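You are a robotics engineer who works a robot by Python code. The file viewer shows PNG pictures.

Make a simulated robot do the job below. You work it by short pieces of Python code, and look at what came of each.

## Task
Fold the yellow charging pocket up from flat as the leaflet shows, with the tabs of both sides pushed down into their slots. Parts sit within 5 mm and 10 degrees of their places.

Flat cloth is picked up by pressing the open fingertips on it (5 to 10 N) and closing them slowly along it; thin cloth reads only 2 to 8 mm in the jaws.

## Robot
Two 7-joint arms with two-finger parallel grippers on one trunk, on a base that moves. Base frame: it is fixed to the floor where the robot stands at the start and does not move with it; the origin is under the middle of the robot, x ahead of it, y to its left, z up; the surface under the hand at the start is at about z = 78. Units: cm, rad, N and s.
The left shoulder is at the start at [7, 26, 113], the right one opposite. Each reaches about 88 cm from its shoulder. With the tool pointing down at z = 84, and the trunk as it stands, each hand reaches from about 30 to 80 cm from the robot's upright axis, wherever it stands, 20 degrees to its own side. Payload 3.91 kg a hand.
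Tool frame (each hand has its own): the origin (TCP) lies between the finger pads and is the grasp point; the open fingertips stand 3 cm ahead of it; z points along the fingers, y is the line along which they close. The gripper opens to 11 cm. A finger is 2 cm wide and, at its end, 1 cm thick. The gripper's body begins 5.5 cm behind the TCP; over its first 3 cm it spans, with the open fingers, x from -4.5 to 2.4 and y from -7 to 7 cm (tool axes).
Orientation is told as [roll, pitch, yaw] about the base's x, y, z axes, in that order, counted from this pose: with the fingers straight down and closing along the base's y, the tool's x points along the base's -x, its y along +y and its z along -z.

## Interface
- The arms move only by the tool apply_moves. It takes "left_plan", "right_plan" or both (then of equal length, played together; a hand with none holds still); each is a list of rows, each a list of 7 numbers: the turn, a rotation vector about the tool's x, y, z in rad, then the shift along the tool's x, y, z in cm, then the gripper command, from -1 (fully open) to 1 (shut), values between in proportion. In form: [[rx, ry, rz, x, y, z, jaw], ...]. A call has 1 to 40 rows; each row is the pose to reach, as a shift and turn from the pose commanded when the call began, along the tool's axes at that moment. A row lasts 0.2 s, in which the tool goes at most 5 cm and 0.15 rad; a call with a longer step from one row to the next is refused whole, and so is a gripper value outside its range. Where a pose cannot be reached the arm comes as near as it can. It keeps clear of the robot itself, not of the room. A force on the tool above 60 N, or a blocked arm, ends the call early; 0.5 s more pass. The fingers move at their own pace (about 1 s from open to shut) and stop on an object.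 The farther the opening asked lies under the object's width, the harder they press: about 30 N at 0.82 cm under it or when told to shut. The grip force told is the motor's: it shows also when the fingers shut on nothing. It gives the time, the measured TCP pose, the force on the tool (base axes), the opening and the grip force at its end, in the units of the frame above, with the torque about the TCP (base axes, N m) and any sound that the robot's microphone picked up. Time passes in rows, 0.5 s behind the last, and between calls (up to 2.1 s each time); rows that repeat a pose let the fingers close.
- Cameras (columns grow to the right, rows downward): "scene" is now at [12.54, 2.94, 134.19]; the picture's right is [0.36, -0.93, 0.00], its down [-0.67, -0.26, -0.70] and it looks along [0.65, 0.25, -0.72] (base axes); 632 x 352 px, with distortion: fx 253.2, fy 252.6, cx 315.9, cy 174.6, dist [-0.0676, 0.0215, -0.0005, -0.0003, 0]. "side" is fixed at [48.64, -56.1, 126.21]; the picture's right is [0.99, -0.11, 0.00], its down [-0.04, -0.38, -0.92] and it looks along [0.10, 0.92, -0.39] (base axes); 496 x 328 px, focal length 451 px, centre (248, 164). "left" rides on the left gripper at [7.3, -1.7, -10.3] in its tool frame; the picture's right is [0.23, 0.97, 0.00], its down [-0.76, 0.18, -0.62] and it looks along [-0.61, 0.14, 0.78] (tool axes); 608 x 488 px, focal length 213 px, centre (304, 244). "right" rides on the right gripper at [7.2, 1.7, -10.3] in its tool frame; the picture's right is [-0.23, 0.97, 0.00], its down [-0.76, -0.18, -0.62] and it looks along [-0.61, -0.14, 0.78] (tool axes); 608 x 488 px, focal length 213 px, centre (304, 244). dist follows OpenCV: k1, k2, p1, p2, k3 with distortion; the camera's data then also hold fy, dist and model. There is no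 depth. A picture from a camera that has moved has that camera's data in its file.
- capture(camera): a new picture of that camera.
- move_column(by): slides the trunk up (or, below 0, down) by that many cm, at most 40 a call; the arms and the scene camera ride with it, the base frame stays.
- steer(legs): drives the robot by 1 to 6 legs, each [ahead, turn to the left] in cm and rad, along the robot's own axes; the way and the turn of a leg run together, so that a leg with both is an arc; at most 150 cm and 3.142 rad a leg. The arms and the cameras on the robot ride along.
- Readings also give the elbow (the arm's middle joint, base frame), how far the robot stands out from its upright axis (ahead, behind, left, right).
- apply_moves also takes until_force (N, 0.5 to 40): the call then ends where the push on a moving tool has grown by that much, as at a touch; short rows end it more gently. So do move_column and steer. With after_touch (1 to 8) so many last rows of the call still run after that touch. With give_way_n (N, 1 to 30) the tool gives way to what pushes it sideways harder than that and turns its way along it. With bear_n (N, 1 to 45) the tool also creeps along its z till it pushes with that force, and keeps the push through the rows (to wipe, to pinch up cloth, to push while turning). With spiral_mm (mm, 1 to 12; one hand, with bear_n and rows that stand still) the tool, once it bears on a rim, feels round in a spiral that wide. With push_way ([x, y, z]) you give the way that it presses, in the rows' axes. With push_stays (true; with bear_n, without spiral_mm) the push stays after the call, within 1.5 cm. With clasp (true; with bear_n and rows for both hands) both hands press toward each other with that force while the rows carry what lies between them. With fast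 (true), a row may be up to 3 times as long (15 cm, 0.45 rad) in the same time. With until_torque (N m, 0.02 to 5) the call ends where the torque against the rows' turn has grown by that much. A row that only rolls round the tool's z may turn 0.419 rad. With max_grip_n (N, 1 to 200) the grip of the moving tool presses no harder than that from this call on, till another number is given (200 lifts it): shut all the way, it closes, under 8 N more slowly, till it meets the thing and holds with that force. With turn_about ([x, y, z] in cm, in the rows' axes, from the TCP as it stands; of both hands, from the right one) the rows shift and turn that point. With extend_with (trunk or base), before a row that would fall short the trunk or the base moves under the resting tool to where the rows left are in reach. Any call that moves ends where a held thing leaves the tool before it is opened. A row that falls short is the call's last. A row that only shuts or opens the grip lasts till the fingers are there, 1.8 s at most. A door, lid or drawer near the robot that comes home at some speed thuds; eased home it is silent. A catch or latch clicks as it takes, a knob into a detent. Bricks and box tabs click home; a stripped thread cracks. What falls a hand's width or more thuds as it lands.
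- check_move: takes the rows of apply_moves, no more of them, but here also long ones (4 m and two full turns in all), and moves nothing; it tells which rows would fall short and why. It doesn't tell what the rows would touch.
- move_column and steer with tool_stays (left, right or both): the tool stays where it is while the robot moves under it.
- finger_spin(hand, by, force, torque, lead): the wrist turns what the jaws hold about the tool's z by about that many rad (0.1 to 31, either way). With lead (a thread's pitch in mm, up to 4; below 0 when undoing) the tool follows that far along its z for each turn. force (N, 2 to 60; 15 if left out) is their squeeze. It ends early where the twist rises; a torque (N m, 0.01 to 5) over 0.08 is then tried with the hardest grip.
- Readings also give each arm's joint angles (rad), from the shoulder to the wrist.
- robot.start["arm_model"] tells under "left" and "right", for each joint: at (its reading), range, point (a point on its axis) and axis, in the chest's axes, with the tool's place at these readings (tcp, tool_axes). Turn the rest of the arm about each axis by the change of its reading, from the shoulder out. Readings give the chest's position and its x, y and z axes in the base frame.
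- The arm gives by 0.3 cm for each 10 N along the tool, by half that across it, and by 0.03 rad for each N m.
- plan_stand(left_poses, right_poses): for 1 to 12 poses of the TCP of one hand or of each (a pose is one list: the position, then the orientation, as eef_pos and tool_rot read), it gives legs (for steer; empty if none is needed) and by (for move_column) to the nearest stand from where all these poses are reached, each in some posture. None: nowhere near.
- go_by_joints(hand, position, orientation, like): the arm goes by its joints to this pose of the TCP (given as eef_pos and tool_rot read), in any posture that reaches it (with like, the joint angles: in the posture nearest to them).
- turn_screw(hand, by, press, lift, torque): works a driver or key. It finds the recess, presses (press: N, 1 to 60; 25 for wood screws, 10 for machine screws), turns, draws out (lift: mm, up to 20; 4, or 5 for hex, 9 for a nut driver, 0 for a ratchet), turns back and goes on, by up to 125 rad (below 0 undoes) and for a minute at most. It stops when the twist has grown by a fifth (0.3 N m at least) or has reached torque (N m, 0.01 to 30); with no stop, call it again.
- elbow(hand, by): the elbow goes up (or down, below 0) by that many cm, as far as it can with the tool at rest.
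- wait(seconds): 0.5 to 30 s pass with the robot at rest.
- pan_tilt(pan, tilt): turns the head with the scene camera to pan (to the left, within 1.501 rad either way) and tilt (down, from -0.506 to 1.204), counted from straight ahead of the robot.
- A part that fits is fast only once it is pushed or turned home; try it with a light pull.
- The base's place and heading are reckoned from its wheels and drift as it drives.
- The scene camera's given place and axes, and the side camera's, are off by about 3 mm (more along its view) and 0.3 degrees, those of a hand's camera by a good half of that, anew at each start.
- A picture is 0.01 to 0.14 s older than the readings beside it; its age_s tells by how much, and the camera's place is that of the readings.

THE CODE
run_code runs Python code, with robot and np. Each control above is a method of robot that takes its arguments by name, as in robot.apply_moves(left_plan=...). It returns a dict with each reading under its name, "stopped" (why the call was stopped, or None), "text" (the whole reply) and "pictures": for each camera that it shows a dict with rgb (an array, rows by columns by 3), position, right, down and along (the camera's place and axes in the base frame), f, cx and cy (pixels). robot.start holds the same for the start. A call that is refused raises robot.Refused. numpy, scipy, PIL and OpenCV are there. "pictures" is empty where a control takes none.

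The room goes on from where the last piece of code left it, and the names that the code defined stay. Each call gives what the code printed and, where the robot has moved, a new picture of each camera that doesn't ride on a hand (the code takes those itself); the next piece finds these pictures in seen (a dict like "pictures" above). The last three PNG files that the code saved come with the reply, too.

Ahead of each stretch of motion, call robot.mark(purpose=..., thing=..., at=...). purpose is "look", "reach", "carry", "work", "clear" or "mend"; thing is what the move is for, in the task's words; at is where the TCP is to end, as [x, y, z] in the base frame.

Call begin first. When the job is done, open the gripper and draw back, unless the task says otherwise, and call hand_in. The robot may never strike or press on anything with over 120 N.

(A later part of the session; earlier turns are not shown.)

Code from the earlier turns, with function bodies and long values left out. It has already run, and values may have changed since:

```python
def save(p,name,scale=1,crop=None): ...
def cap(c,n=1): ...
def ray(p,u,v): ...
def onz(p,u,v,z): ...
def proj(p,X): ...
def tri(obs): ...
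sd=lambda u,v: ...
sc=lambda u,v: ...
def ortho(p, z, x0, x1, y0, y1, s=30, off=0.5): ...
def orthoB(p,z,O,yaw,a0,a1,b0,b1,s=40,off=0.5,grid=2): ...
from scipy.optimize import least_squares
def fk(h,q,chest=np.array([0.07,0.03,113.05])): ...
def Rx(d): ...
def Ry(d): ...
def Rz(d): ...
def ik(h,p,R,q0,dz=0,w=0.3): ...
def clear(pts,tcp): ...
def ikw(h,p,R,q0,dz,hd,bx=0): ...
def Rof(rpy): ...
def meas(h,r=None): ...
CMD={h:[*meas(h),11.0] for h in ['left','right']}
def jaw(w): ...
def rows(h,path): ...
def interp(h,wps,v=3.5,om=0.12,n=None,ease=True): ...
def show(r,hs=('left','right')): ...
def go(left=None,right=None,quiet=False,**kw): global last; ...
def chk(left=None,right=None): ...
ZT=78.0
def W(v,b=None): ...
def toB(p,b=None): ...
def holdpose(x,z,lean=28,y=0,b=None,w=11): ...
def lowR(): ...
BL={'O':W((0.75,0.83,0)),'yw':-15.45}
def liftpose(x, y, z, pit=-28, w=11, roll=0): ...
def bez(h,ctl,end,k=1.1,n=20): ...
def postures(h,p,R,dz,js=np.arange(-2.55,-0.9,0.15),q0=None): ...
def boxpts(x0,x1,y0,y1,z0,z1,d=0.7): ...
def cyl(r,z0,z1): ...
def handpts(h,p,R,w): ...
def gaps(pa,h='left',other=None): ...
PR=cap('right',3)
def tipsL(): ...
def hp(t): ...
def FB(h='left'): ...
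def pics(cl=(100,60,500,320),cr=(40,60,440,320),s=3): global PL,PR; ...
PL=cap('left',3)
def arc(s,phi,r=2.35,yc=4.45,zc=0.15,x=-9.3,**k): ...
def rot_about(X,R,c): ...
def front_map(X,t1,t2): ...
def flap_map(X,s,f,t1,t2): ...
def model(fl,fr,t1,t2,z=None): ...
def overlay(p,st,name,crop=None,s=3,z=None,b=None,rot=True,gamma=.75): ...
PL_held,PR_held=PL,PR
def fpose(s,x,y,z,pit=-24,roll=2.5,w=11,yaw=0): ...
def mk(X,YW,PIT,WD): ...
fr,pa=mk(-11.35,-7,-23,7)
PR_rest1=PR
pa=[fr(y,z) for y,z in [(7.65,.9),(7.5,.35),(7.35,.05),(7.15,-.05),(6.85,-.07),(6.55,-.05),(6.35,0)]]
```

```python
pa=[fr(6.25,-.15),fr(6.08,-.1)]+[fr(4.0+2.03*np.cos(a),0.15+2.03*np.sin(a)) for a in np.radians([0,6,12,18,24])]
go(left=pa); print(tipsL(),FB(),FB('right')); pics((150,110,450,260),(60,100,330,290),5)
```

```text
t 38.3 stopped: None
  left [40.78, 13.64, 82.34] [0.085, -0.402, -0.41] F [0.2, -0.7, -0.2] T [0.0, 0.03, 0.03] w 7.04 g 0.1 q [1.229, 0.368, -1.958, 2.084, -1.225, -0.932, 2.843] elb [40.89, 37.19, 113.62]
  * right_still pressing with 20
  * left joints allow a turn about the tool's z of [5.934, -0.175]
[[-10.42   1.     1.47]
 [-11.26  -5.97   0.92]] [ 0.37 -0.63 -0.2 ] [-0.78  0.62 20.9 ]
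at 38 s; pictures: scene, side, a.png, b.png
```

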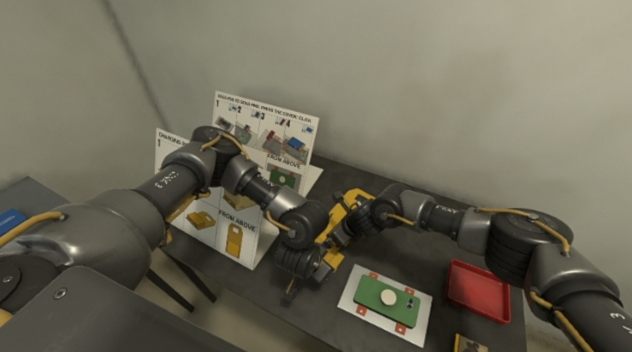

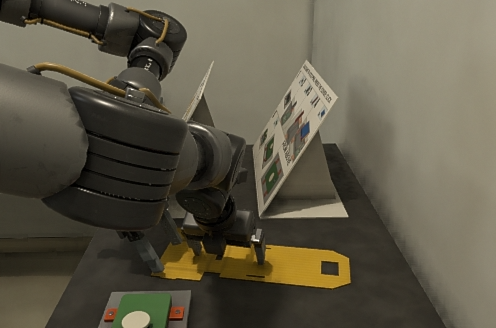

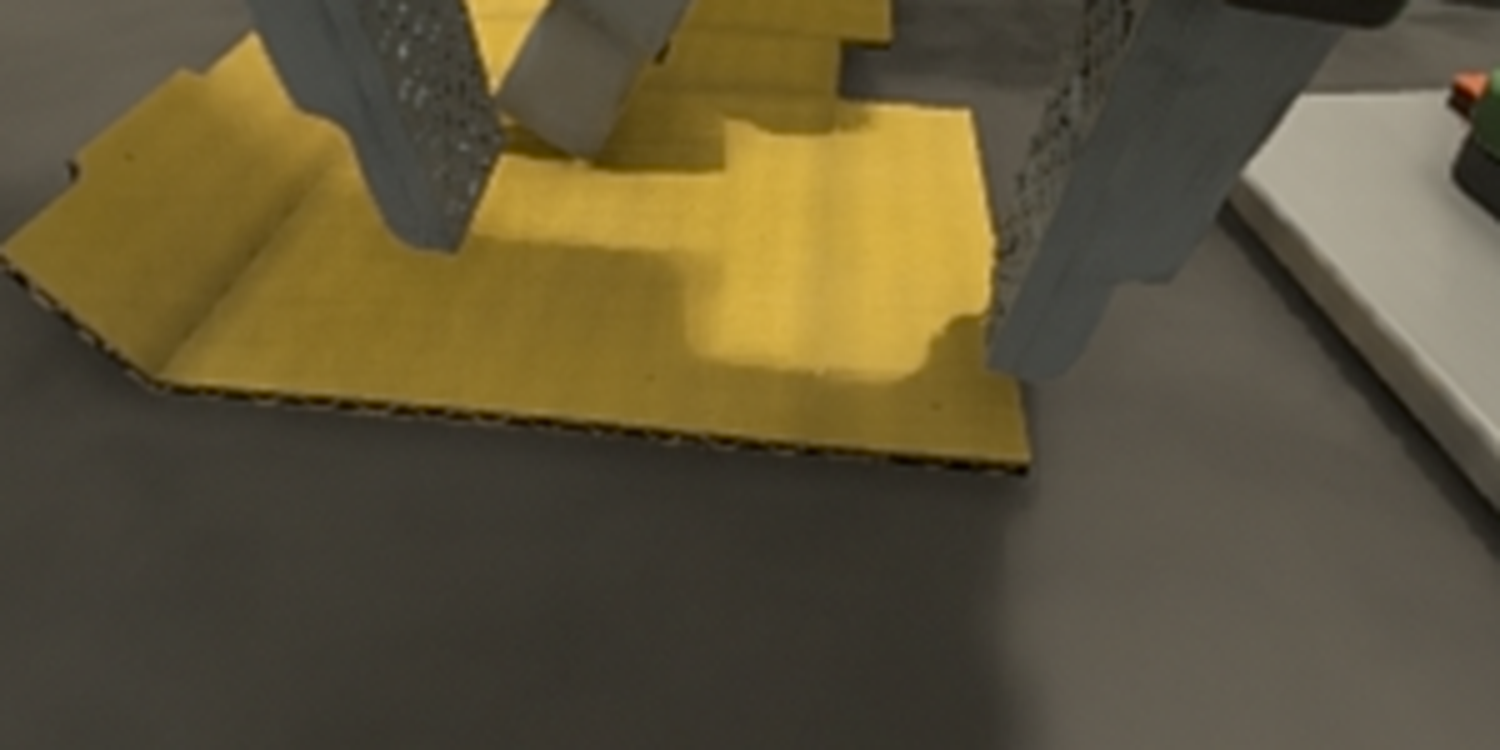

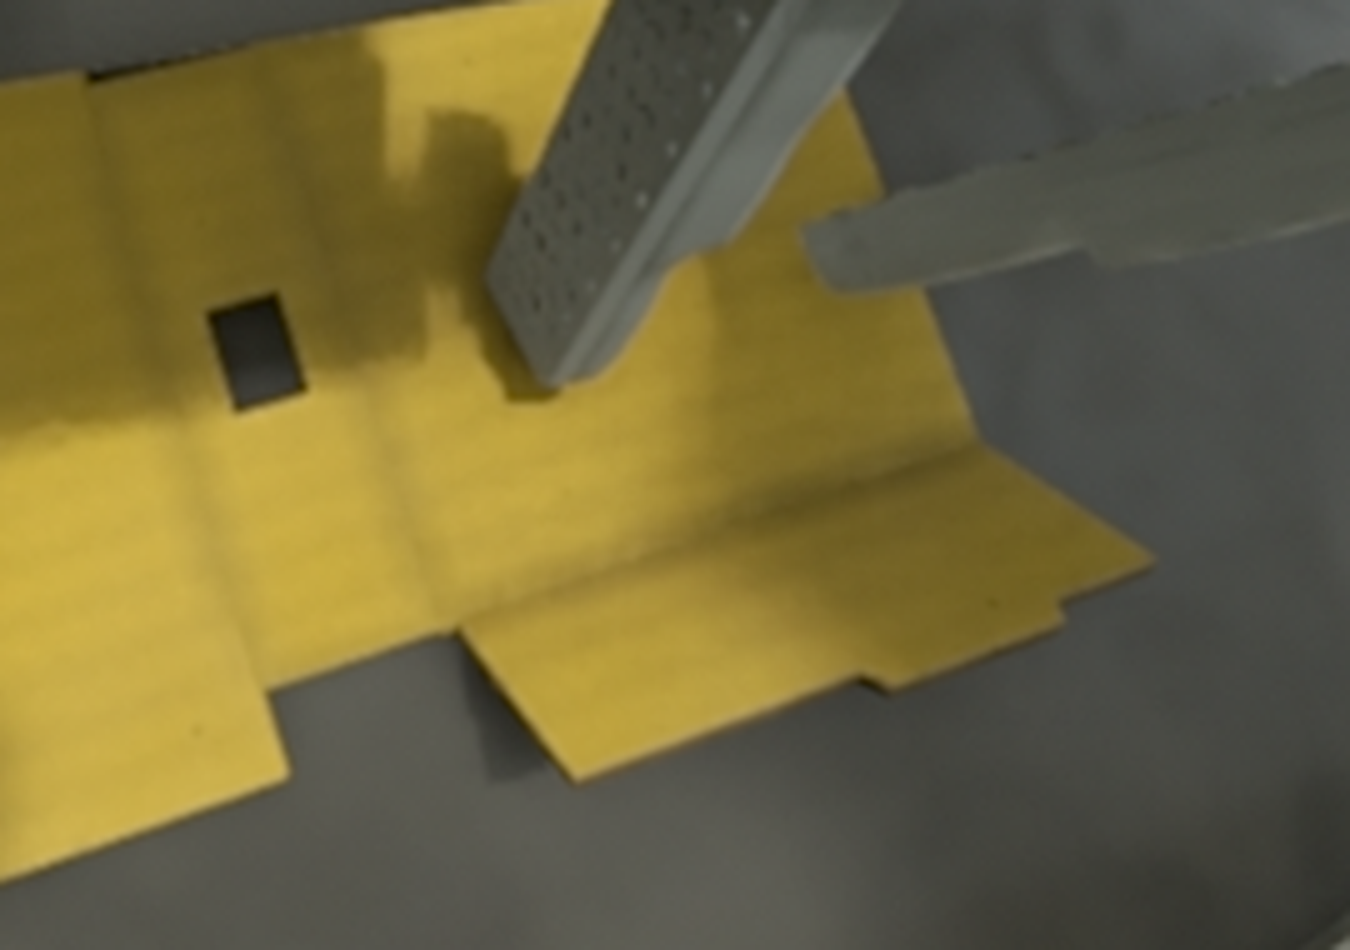

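```python
from scipy.ndimage import map_coordinates, gaussian_filter
def yel(p):
    a=np.clip(p['rgb'],0,255); return (a[...,0]+a[...,1])/2-a[...,2]
def fit(p,st,edges,free,b=None,rng=5,it=4,verbose=True):
    # edges: list of (polyline index, segment index, z or None); free: names among x y z yaw fl fr t1 t2
    b=b or BL; names=['x','y','z','yaw','fl','fr','t1','t2']; v=np.r_[0,0,0,0,st].astype(float); idx=[names.index(n) for n in free]; Y=gaussian_filter(yel(p),0.5)
    ts=np.linspace(.15,.85,12)
    def pts(v):
        bb={'O':W(v[:3],b),'yw':b['yw']+v[3]}; U=[];N=[]; Ms={z:model(*v[4:],z=z) for z in set(e[2] for e in edges)}
        for i,j,z in edges:
            M=Ms[z]; uv=proj(p,W(M[i][j]+ts[:,None]*(M[i][j+1]-M[i][j]),bb)); d=uv[-1]-uv[0]; d/=np.linalg.norm(d); U.append(uv); N.append(np.tile([-d[1],d[0]],(len(ts),1)))
        return np.concatenate(U),np.concatenate(N),bb
    for k in range(it):
        U,N,_=pts(v); r=rng if k<2 else 2.5; s=np.arange(-r,r+.01,.1); Q=U[:,None]+s[None,:,None]*N[:,None]
        pr=map_coordinates(Y,[Q[...,1]-.5,Q[...,0]-.5],order=3,mode='nearest'); gr=np.abs(np.gradient(pr,.1,axis=1)); m=gr.argmax(1)
        ok=(gr.max(1)>10)&(m>1)&(m<len(s)-2)&(pr.min(1)<0.55*pr.max(1)); T=Q[np.arange(len(m)),m]
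        def f(x):
            vv=v.copy(); vv[idx]=x; return np.r_[((pts(vv)[0]-T)*N).sum(1)[ok],0.02*(x-v[idx])]
        so=least_squares(f,v[idx],loss='cauchy',f_scale=.5 if k else 2); v[idx]=so.x
    if verbose: print({n:round(float(v[names.index(n)]),2) for n in free},'n',ok.sum(),'/',len(ok),'med',round(float(np.median(np.abs(so.fun))),2))
    return v,pts(v)[2]
E_back=[(0,0,None),(0,1,None),(0,5,None),(0,6,None)]; E_bot=[(3,0,None),(3,2,None)]; E_front=[(5,1,None)]
E_L=[(6,j,None) for j in (0,1,3,5,6)]; E_R=[(7,j,None) for j in (0,1,3,5,6)]
v,b=fit(PL,(52,0,0,0),E_back+E_bot+E_front+E_L+E_R,['x','y','z','yaw','fl','fr'],rng=9); overlay(PL,v[4:],'a.png',(130,60,560,320),3.7,b=b)
E_slots=[(i,j,None) for i in (1,2,4) for j in (1,3)]
bR={'O':W((-.4,0,0)),'yw':BL['yw']}
for p in (PR_rest1,PR):
    v2,b2=fit(p,(52,0,0,0),E_back+E_bot+E_front+E_L+E_slots,['x','y','z','yaw','fl'],b=bR,rng=6)
overlay(PR,v2[4:],'b.png',(40,60,440,320),4,b=b2)
```

```text
{'x': 0.03, 'y': 0.17, 'z': 0.06, 'yaw': -1.37, 'fl': 52.38, 'fr': 0.57} n 138 / 204 med 0.11
{'x': 0.15, 'y': 0.05, 'z': 0.04, 'yaw': -0.01, 'fl': 50.52} n 178 / 216 med 0.1
{'x': 0.18, 'y': 0.27, 'z': 0.0, 'yaw': -1.06, 'fl': 50.52} n 178 / 216 med 0.1
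at 38 s; pictures: a.png, b.png
```

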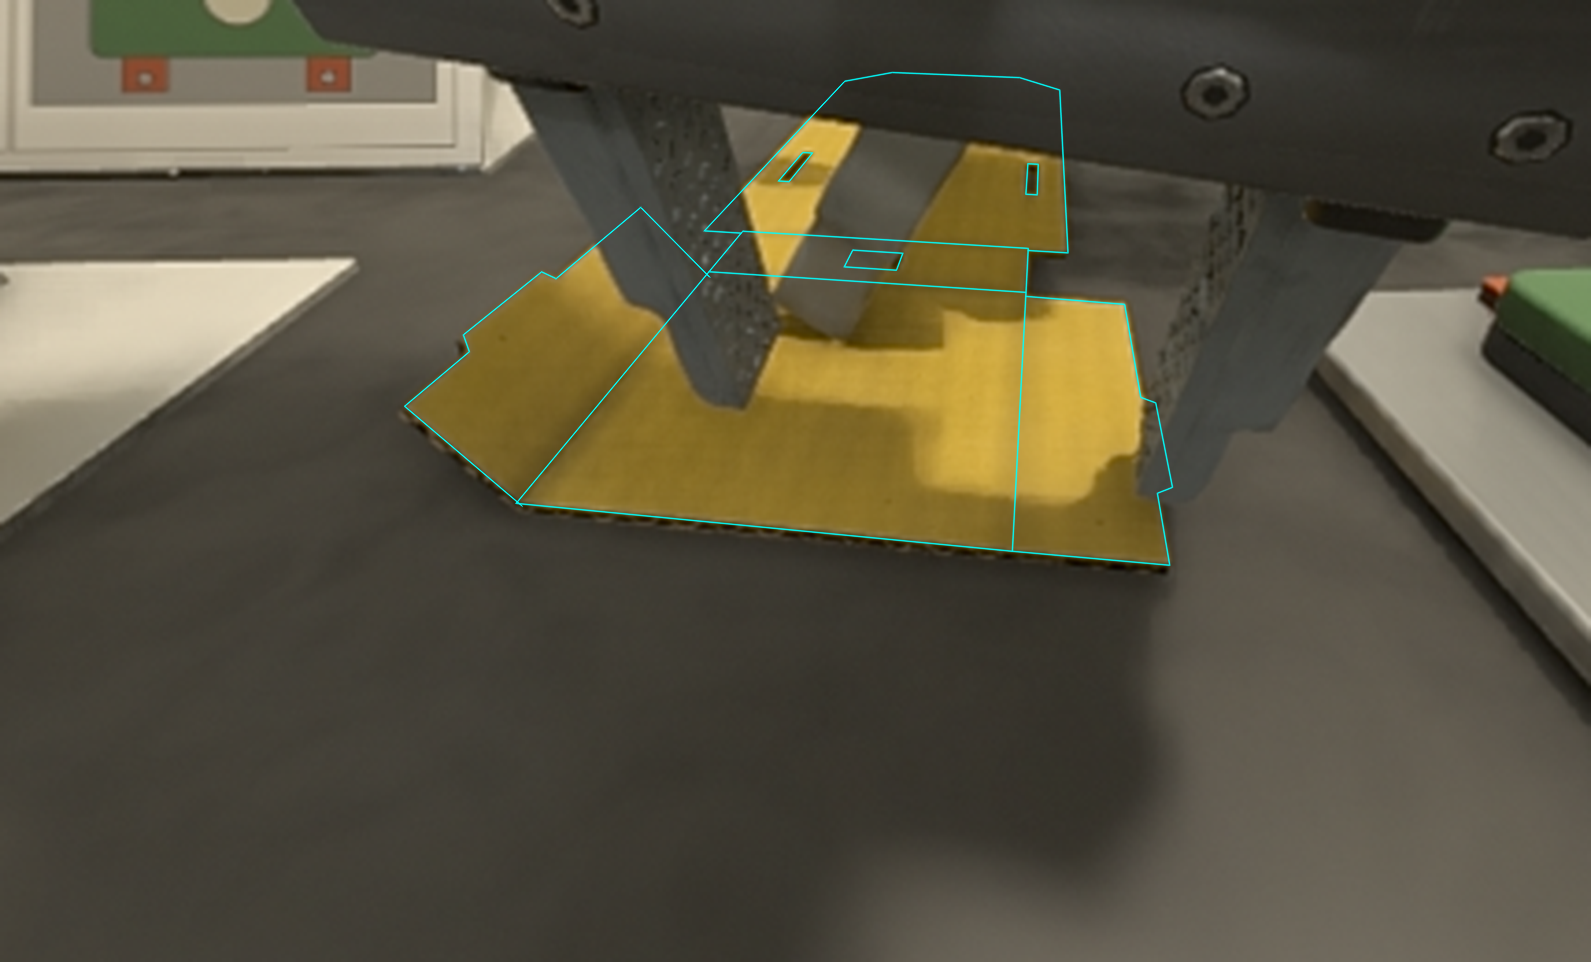

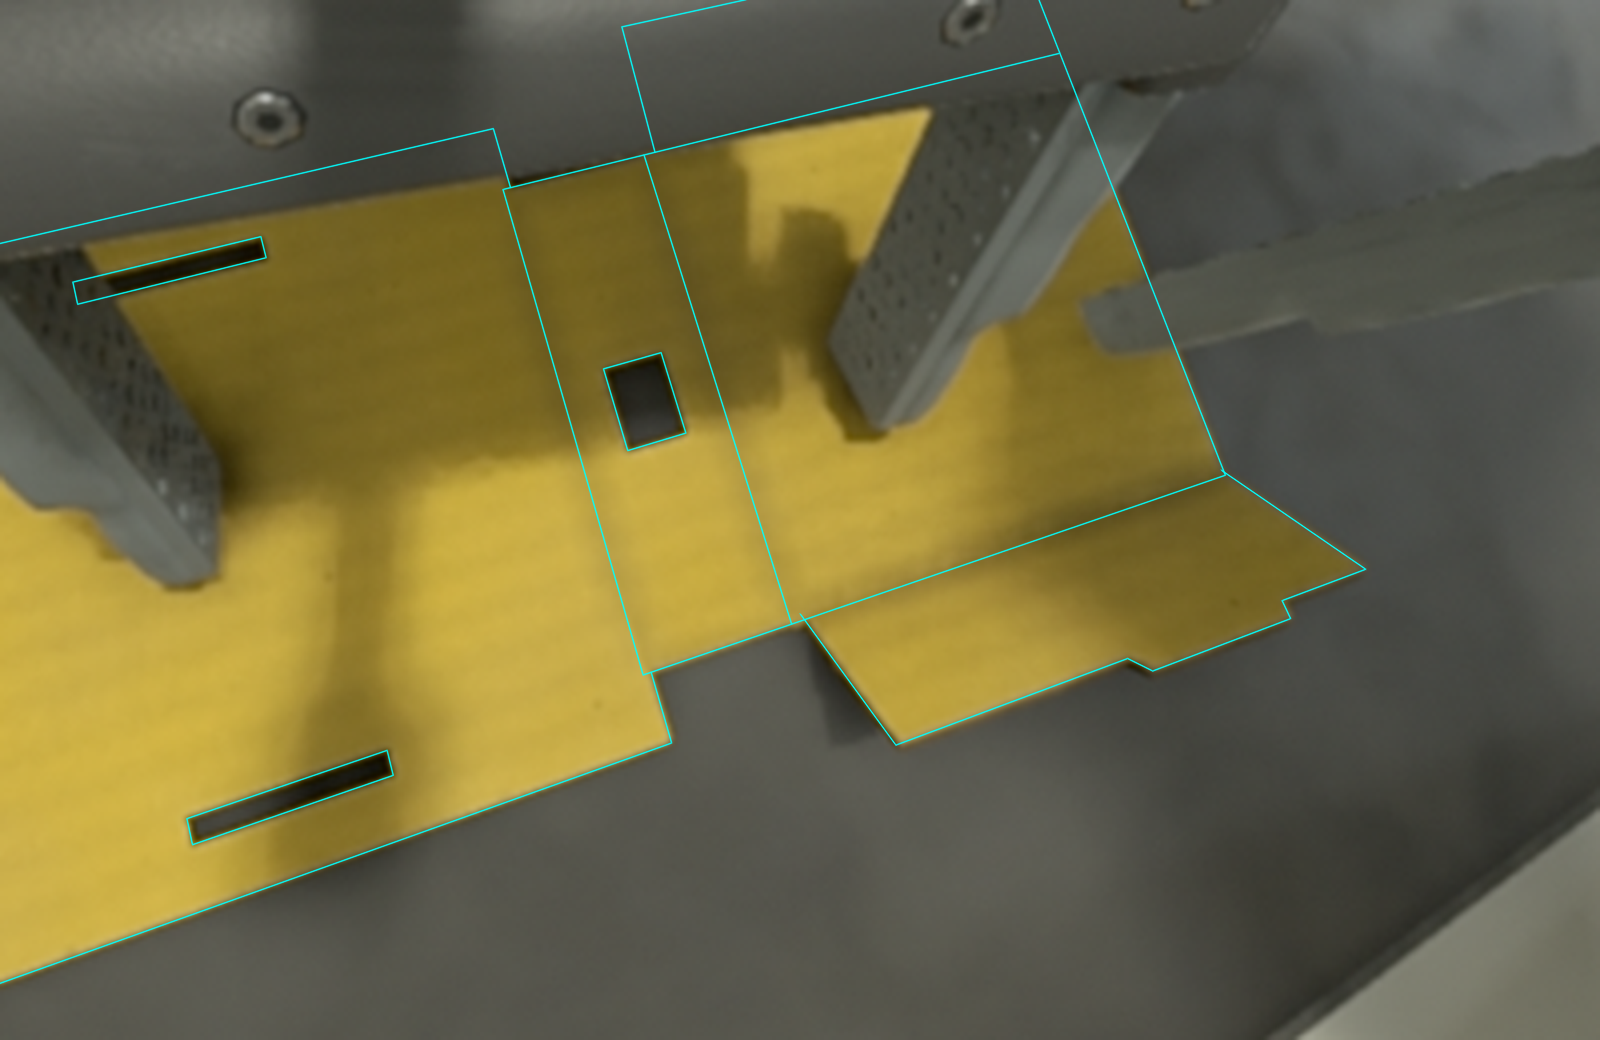

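```python
BL={'O':np.r_[b['O'][:2],ZT],'yw':b['yw']}
CMD['right'][0],CMD['right'][1]=meas('right'); p,R,w=CMD['right']
robot.mark(purpose='mend',thing='front panel of the charging pocket (hold it down)',at=list(map(float,p)))
r=go(right=[tuple(CMD['right'])]*2,bear_n=32,push_way=list(map(float,R.T@np.array([0,0,-1.]))),push_stays=True)
fr=lambda y,z:fpose(-1,-11.35,-y,z,roll=4.5,w=7,yaw=-5.6,pit=-23)
pa=[fr(y,z) for y,z in [(7.0,.85),(7.45,.45),(7.4,0),(7.1,-.17),(6.7,-.2),(6.35,-.18),(6.1,-.12)]]
robot.mark(purpose='mend',thing='right side flap of the charging pocket',at=list(map(float,pa[-1][0])))
go(left=pa); print(tipsL(),FB(),FB('right')); pics((170,140,300,240),(60,100,330,290),8)
```

```text
t 39.0 stopped: None
  right [52.21, 12.51, 81.31] [-0.001, 0.518, -1.927] F [-2.3, -1.2, 32.1] T [0.15, 0.08, -0.27] w 10.99 g 0.1 q [1.192, -0.056, -1.81, 1.183, -0.695, -0.244, -1.684] elb [41.81, -20.87, 112.78]
  * left_mean force [0.1, -0.15, -0.23]
  * right_mean force [-0.64, -1.0, 26.45]
  * right_still pressing with 32
  * right joints allow a turn about the tool's z of [3.84, -1.92]
t 40.8 stopped: None
  left [40.39, 13.44, 81.48] [0.07, -0.406, -0.403] F [0.0, -10.6, -0.2] T [-0.31, 0.04, 0.09] w 7.16 g 4.7 q [1.197, 0.386, -1.951, 2.063, -1.168, -0.953, 2.775] elb [40.27, 37.86, 112.99]
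  * right_still pressing with 32
  * left joints allow a turn about the tool's z of [5.934, -0.175]
[[-10.77   0.3    0.57]
 [-11.45  -6.81   0.11]] [  2.93 -10.19  -0.2 ] [-1.51  0.92 31.6 ]
at 41 s; pictures: scene, side, a.png
```

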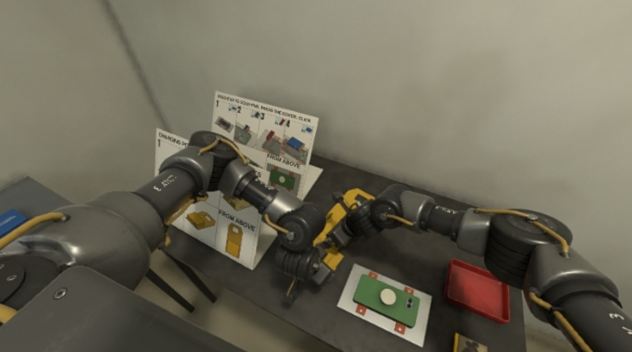

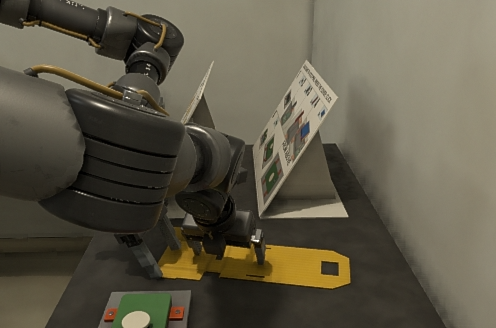

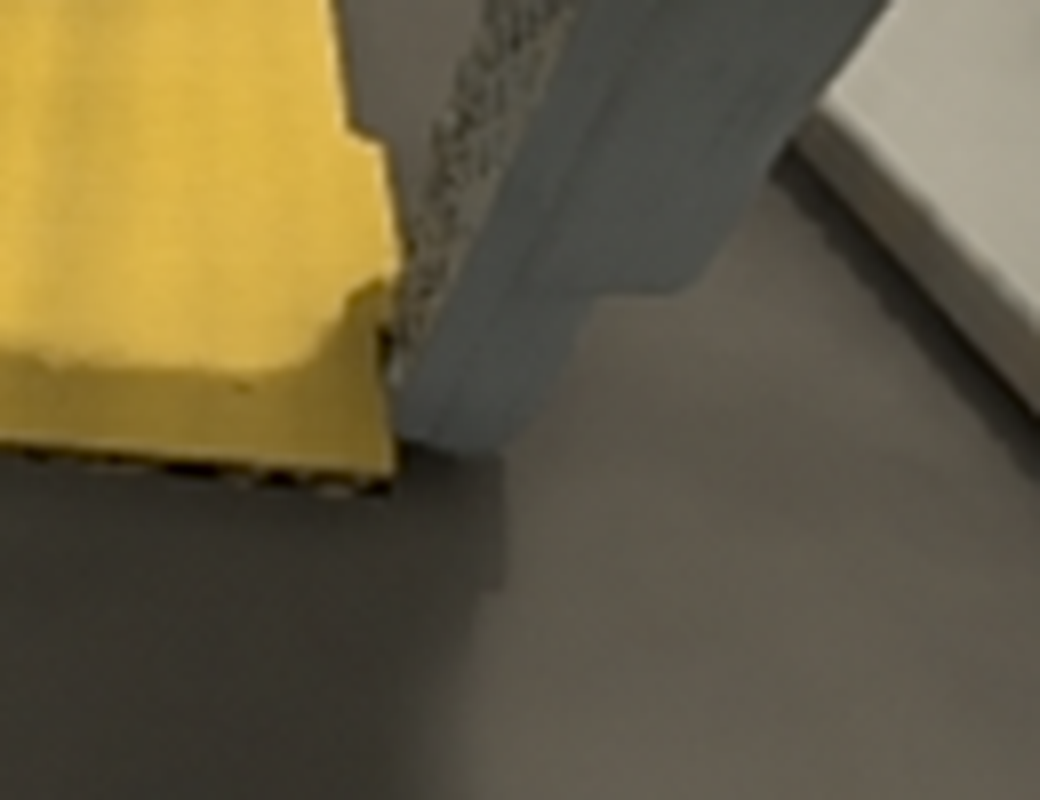

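```python
EA=E_back+E_bot+E_front+E_L+E_R
v,b=fit(PL,(51,0,0,0),EA,['x','y','z','yaw','fl','fr'],rng=7)
print(toB(W(tipsL()),b))
v,b=fit(PL_held,(105,0,0,0),E_back[2:]+E_bot[1:]+E_front+E_R+[(6,6,None),(6,5,None),(6,3,None)],['x','y','z','yaw','fl','fr'],rng=3,b={'O':W((0,-.17,0)),'yw':-14.7})
```

```text
{'x': 0.08, 'y': 0.19, 'z': -0.01, 'yaw': -0.22, 'fl': 52.33, 'fr': 1.61} n 145 / 204 med 0.1
[[-10.85   0.07   0.58]
 [-11.49  -7.05   0.12]]
{'x': 0.02, 'y': -0.01, 'z': -0.09, 'yaw': -0.06, 'fl': 115.88, 'fr': 1.1} n 105 / 144 med 0.1
at 41 s; pictures: none, as the robot has not moved
```

```python
pa=[fr(y,z) for y,z in [(6.8,-.2),(7.05,-.42),(6.8,-.48),(6.4,-.46),(6.05,-.4)]]
go(left=pa); print(tipsL(),FB(),FB('right')); pics((170,140,300,240),(60,100,330,290),8)
v,b=fit(PL,(51,0,0,0),EA,['x','y','z','yaw','fl','fr'],rng=7); print(toB(W(tipsL()),b))
```

```text
t 42.0 stopped: None
  left [40.34, 13.35, 81.34] [0.068, -0.406, -0.404] F [-2.0, -9.2, 4.8] T [-0.52, 0.13, 0.04] w 7.17 g 4.7 q [1.206, 0.391, -1.965, 2.063, -1.14, -0.948, 2.756] elb [40.31, 37.67, 113.14]
  * right_still pressing with 32
  * left joints allow a turn about the tool's z of [5.934, -0.349]
[[-10.79   0.2    0.42]
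 [-11.48  -6.92  -0.03]] [ 0.63 -9.39  4.8 ] [-0.28  1.69 31.8 ]
{'x': 0.02, 'y': 0.21, 'z': 0.02, 'yaw': -0.42, 'fl': 51.46, 'fr': 0.99} n 145 / 204 med 0.1
[[-10.81  -0.09   0.4 ]
 [-11.45  -7.21  -0.05]]
at 42 s; pictures: scene, side, a.png
```

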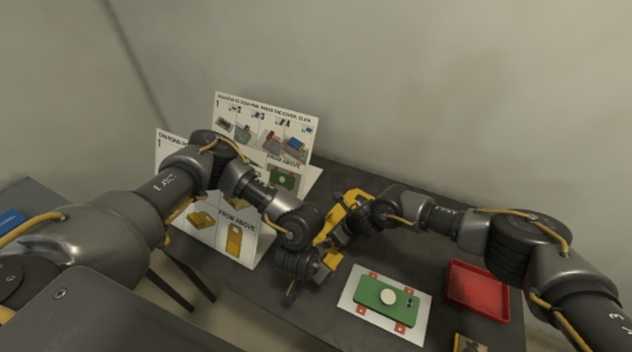

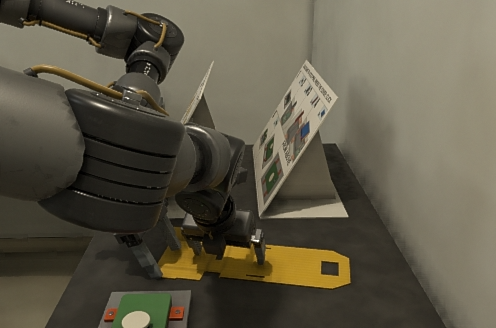

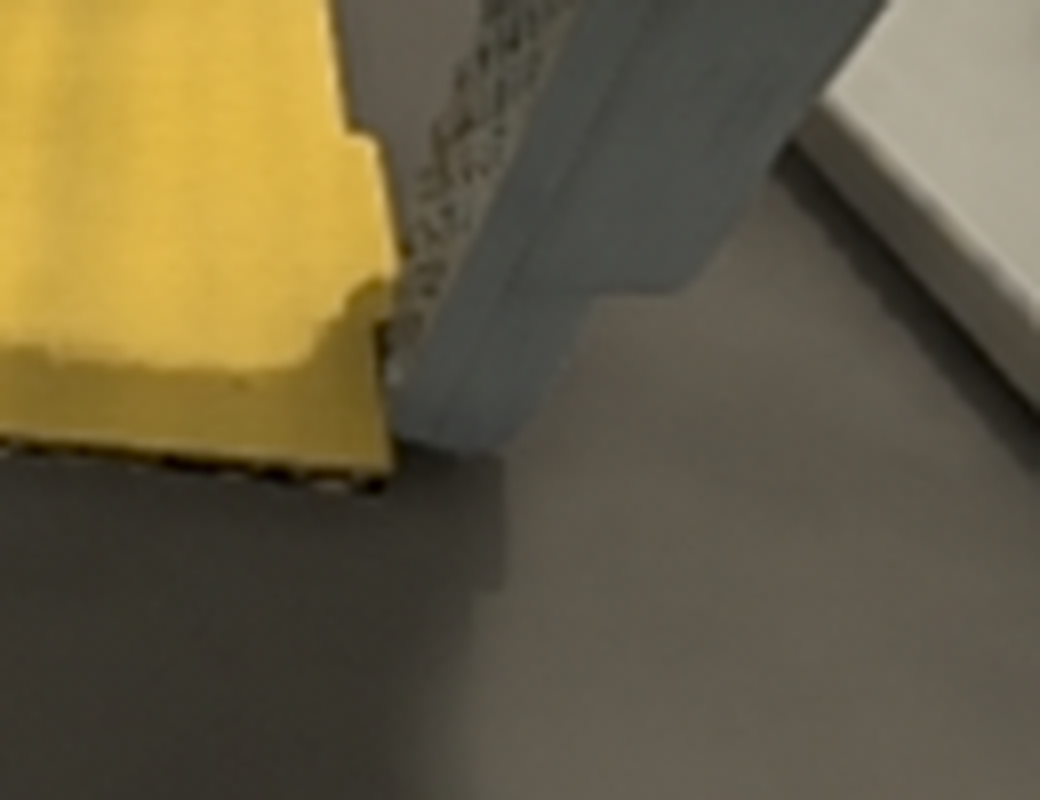

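```python
pa=[fr(5.98,-.25)]+[fr(4.08+1.87*np.cos(a),-.08+1.87*np.sin(a)) for a in np.radians([0,6,12,18,24])]
robot.mark(purpose='work',thing='right side flap of the charging pocket',at=list(map(float,pa[-1][0])))
go(left=pa); print(tipsL(),FB(),FB('right')); pics((150,110,450,260),(60,100,330,290),5)
v,b=fit(PL,(51,12,0,0),EA,['x','y','z','yaw','fl','fr','t2'],rng=8); print(toB(W(tipsL()),b))
```

```text
t 43.6 stopped: None
  left [40.45, 13.72, 82.27] [0.07, -0.403, -0.404] F [-2.8, -9.5, -0.9] T [-0.32, 0.08, -0.01] w 7.2 g 5.3 q [1.225, 0.391, -1.96, 2.087, -1.18, -0.935, 2.801] elb [40.48, 37.99, 113.53]
  * right_still pressing with 32
  * left joints allow a turn about the tool's z of [5.934, -0.175]
[[-10.79   0.61   1.36]
 [-11.48  -6.54   0.89]] [-0.06 -9.9  -0.9 ] [-0.21  3.27 30.1 ]
{'x': 0.19, 'y': 0.24, 'z': 0.09, 'yaw': -0.75, 'fl': 52.51, 'fr': 19.39, 't2': 0.02} n 149 / 204 med 0.1
[[-10.98   0.23   1.26]
 [-11.58  -6.93   0.8 ]]
at 44 s; pictures: scene, side, a.png, b.png
```

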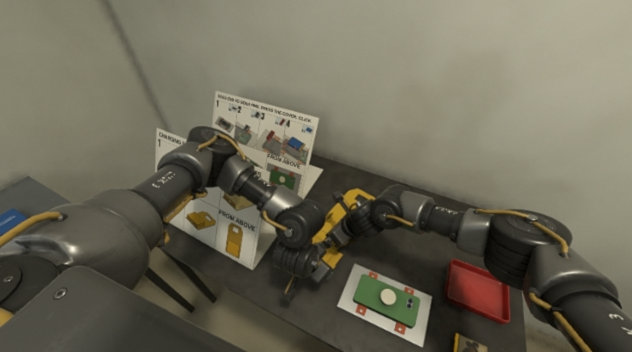

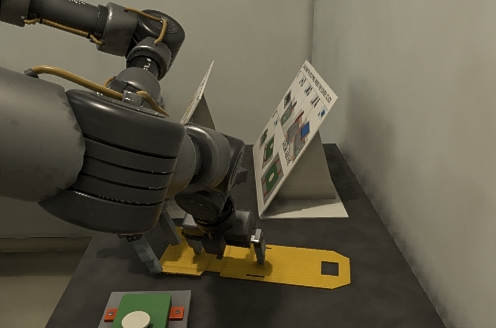

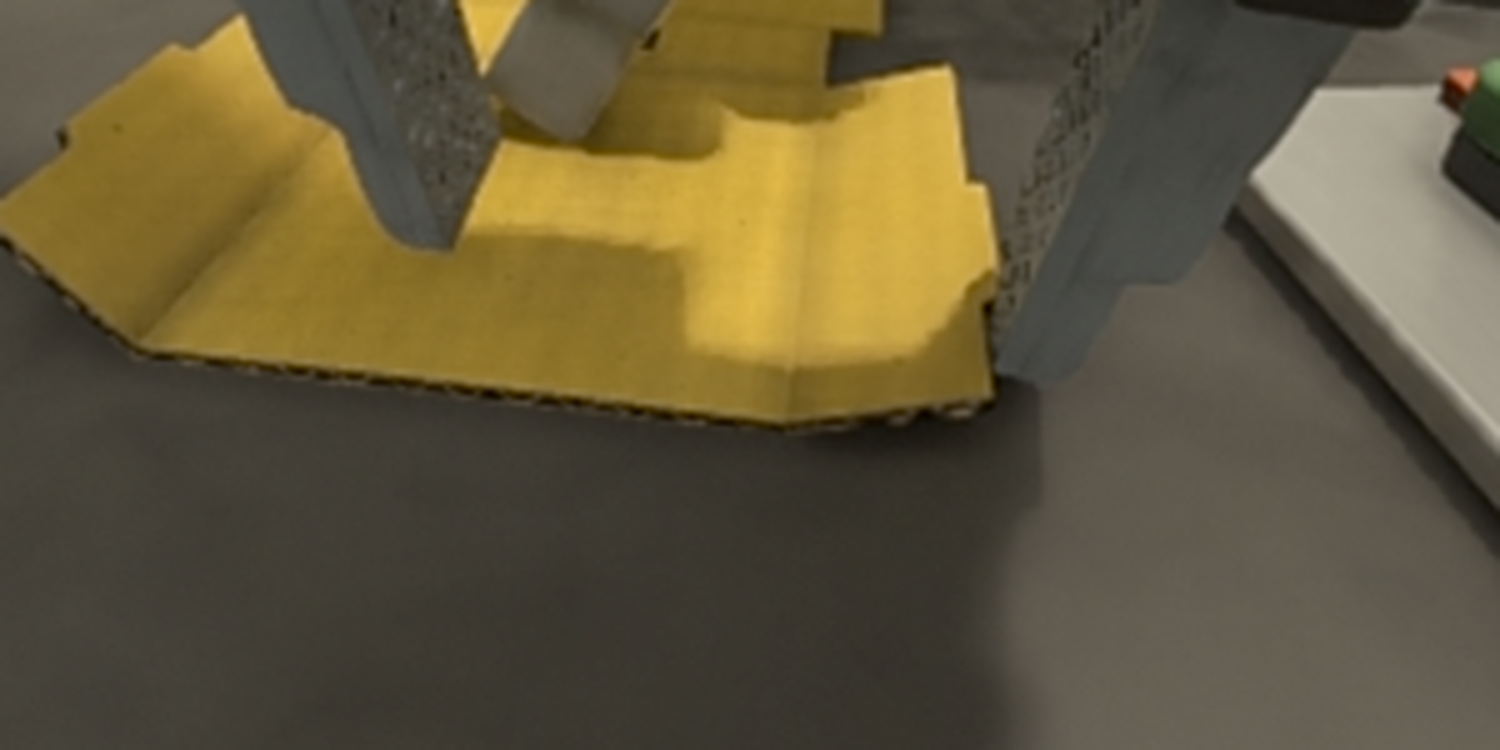

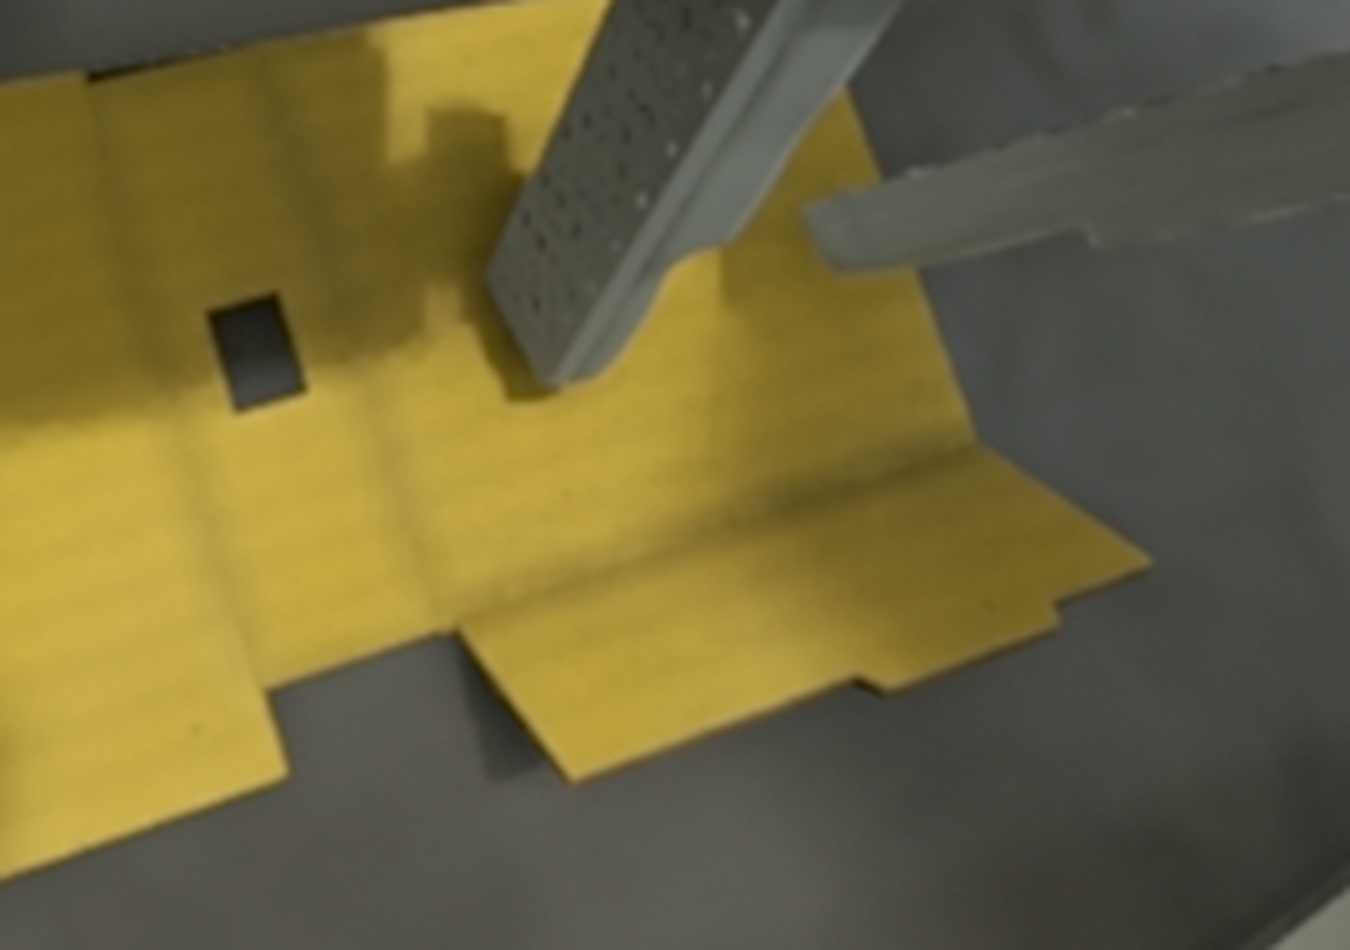

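```python
pa=[fr(4.08+r*np.cos(np.radians(a)),-.08+r*np.sin(np.radians(a))) for a,r in [(29,1.87),(35,1.88),(42,1.9),(49,1.95),(56,2.0)]]
go(left=pa); print(tipsL(),FB(),FB('right')); pics((150,110,450,260),(60,100,330,290),5)
v,b=fit(PL,(51,50,0,0),EA,['x','y','z','yaw','fl','fr'],rng=8); print(toB(W(tipsL()),b))
```

```text
t 45.7 stopped: None
  left [40.84, 14.74, 82.96] [0.083, -0.403, -0.409] F [0.0, -0.5, -0.2] T [0.04, -0.01, 0.0] w 7.0 g 0.1 q [1.246, 0.403, -1.958, 2.105, -1.211, -0.923, 2.82] elb [40.82, 38.37, 114.37]
  * right_still pressing with 32
  * left joints allow a turn about the tool's z of [5.934, -0.175]
[[-10.71   1.63   2.08]
 [-11.37  -5.32   1.55]] [ 0.14 -0.48 -0.2 ] [-1.17  1.54 31.9 ]
{'x': 0.05, 'y': 0.31, 'z': -0.09, 'yaw': -0.77, 'fl': 51.09, 'fr': 56.72} n 119 / 204 med 0.19
[[-10.77   1.18   2.17]
 [-11.34  -5.78   1.64]]
at 46 s; pictures: scene, side, a.png, b.png
```

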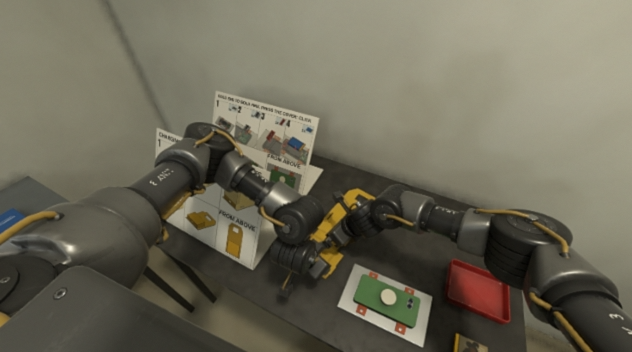

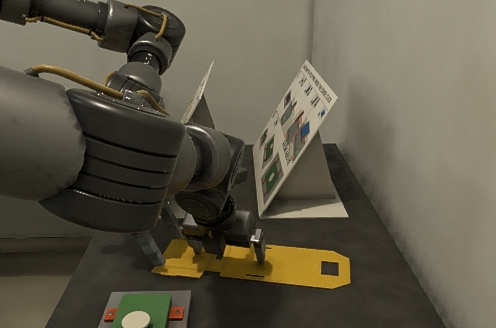

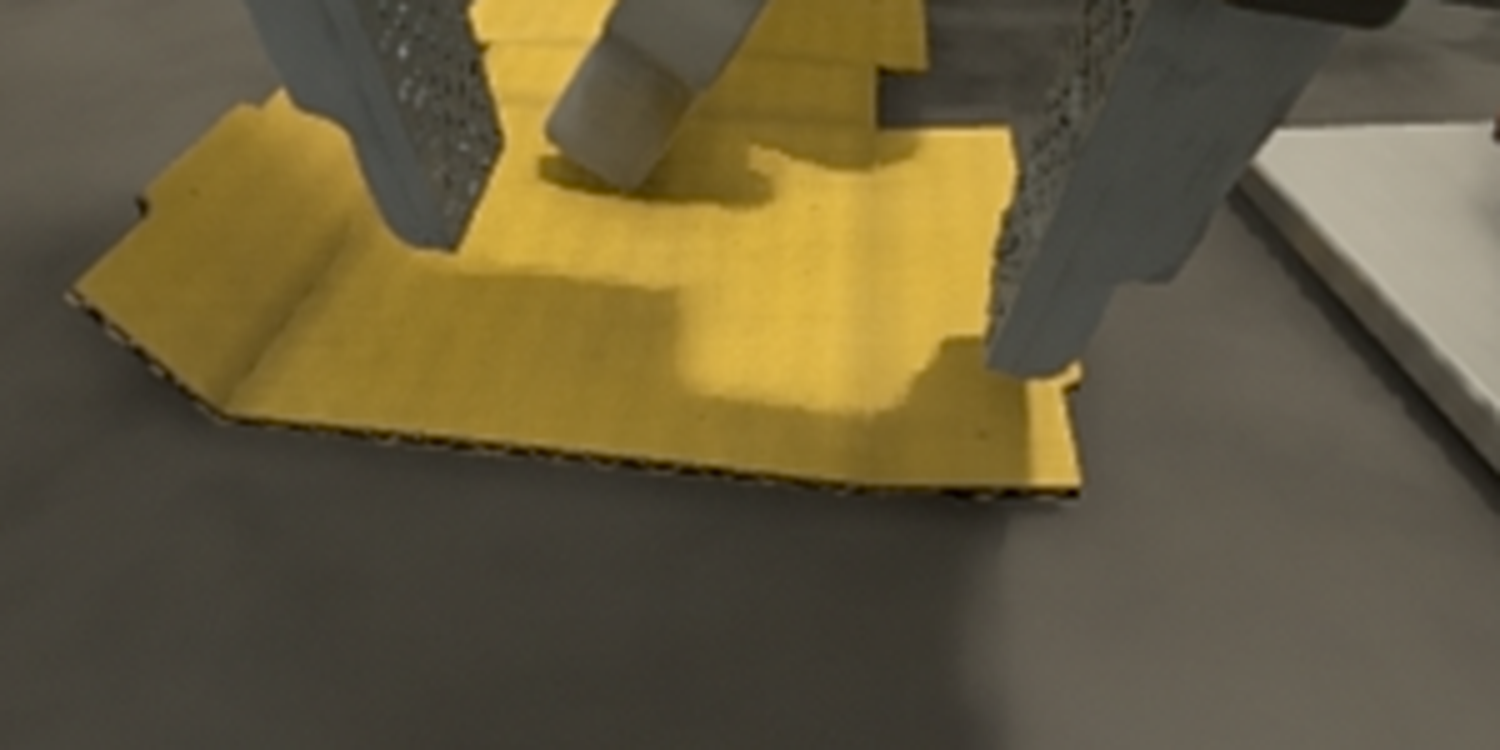

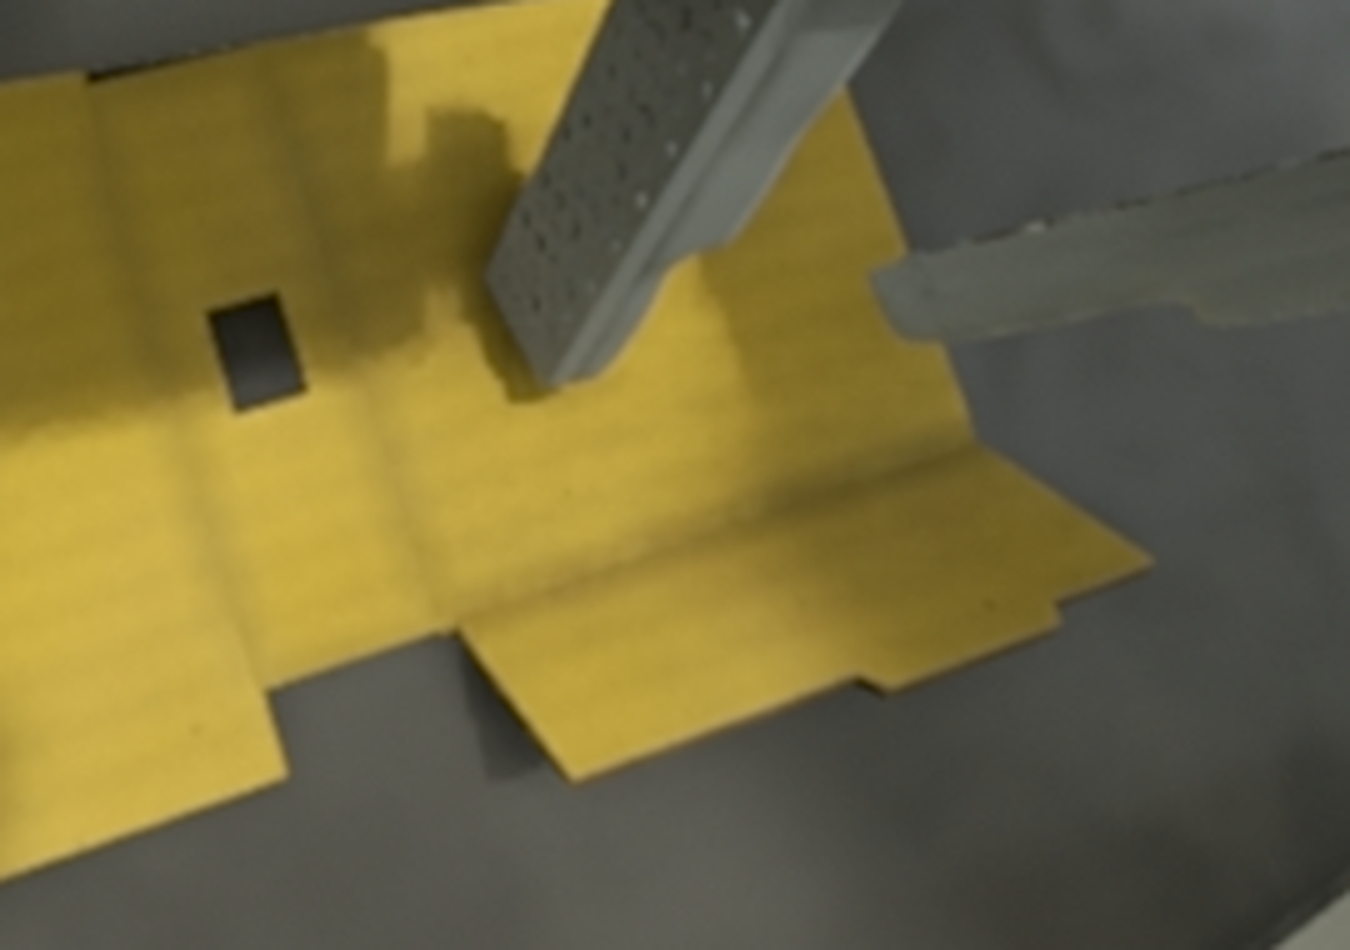

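```python
v,b=fit(PL,(51,7,0,0),EA,['x','y','z','yaw','fl','fr'],rng=5,b=b)
BL={'O':np.r_[b['O'][:2],ZT],'yw':b['yw']}; print(BL)
fr=lambda y,z:fpose(-1,-11.35,-y,z,roll=4.5,w=7,yaw=-4.9,pit=-23)
pts=[(6.6,1.45),(7.45,1.0),(7.7,.35),(7.6,-.08),(7.15,-.2),(6.75,-.2),(6.5,-.05),(6.38,.3),(6.2,.7),(5.95,1.1),(5.55,1.5),(5.0,1.75),(4.45,1.9)]
pa=[fr(*a) for a in pts]
robot.mark(purpose='work',thing='right side flap of the charging pocket',at=list(map(float,pa[-1][0])))
go(left=pa); print(tipsL(),FB(),FB('right')); pics((150,110,450,260),(60,100,330,290),5)
```

```text
{'x': -0.04, 'y': -0.01, 'z': 0.03, 'yaw': 0.08, 'fl': 51.84, 'fr': 8.17} n 143 / 204 med 0.1
{'O': array([52.38, 13.86, 78.  ]), 'yw': np.float64(-16.7638023307688)}
t 48.7 stopped: None
  left [41.22, 15.73, 83.44] [0.079, -0.403, -0.408] F [0.0, -1.9, 0.7] T [-0.1, 0.04, 0.05] w 7.05 g 1.3 q [1.257, 0.445, -1.958, 2.119, -1.173, -0.913, 2.772] elb [40.27, 39.63, 115.2]
  * right_still pressing with 32
  * left joints allow a turn about the tool's z of [5.934, -0.175]
[[-10.65   2.28   2.55]
 [-11.24  -4.73   2.04]] [ 0.55 -1.82  0.7 ] [-0.    2.09 33.9 ]
at 49 s; pictures: scene, side, a.png, b.png
```

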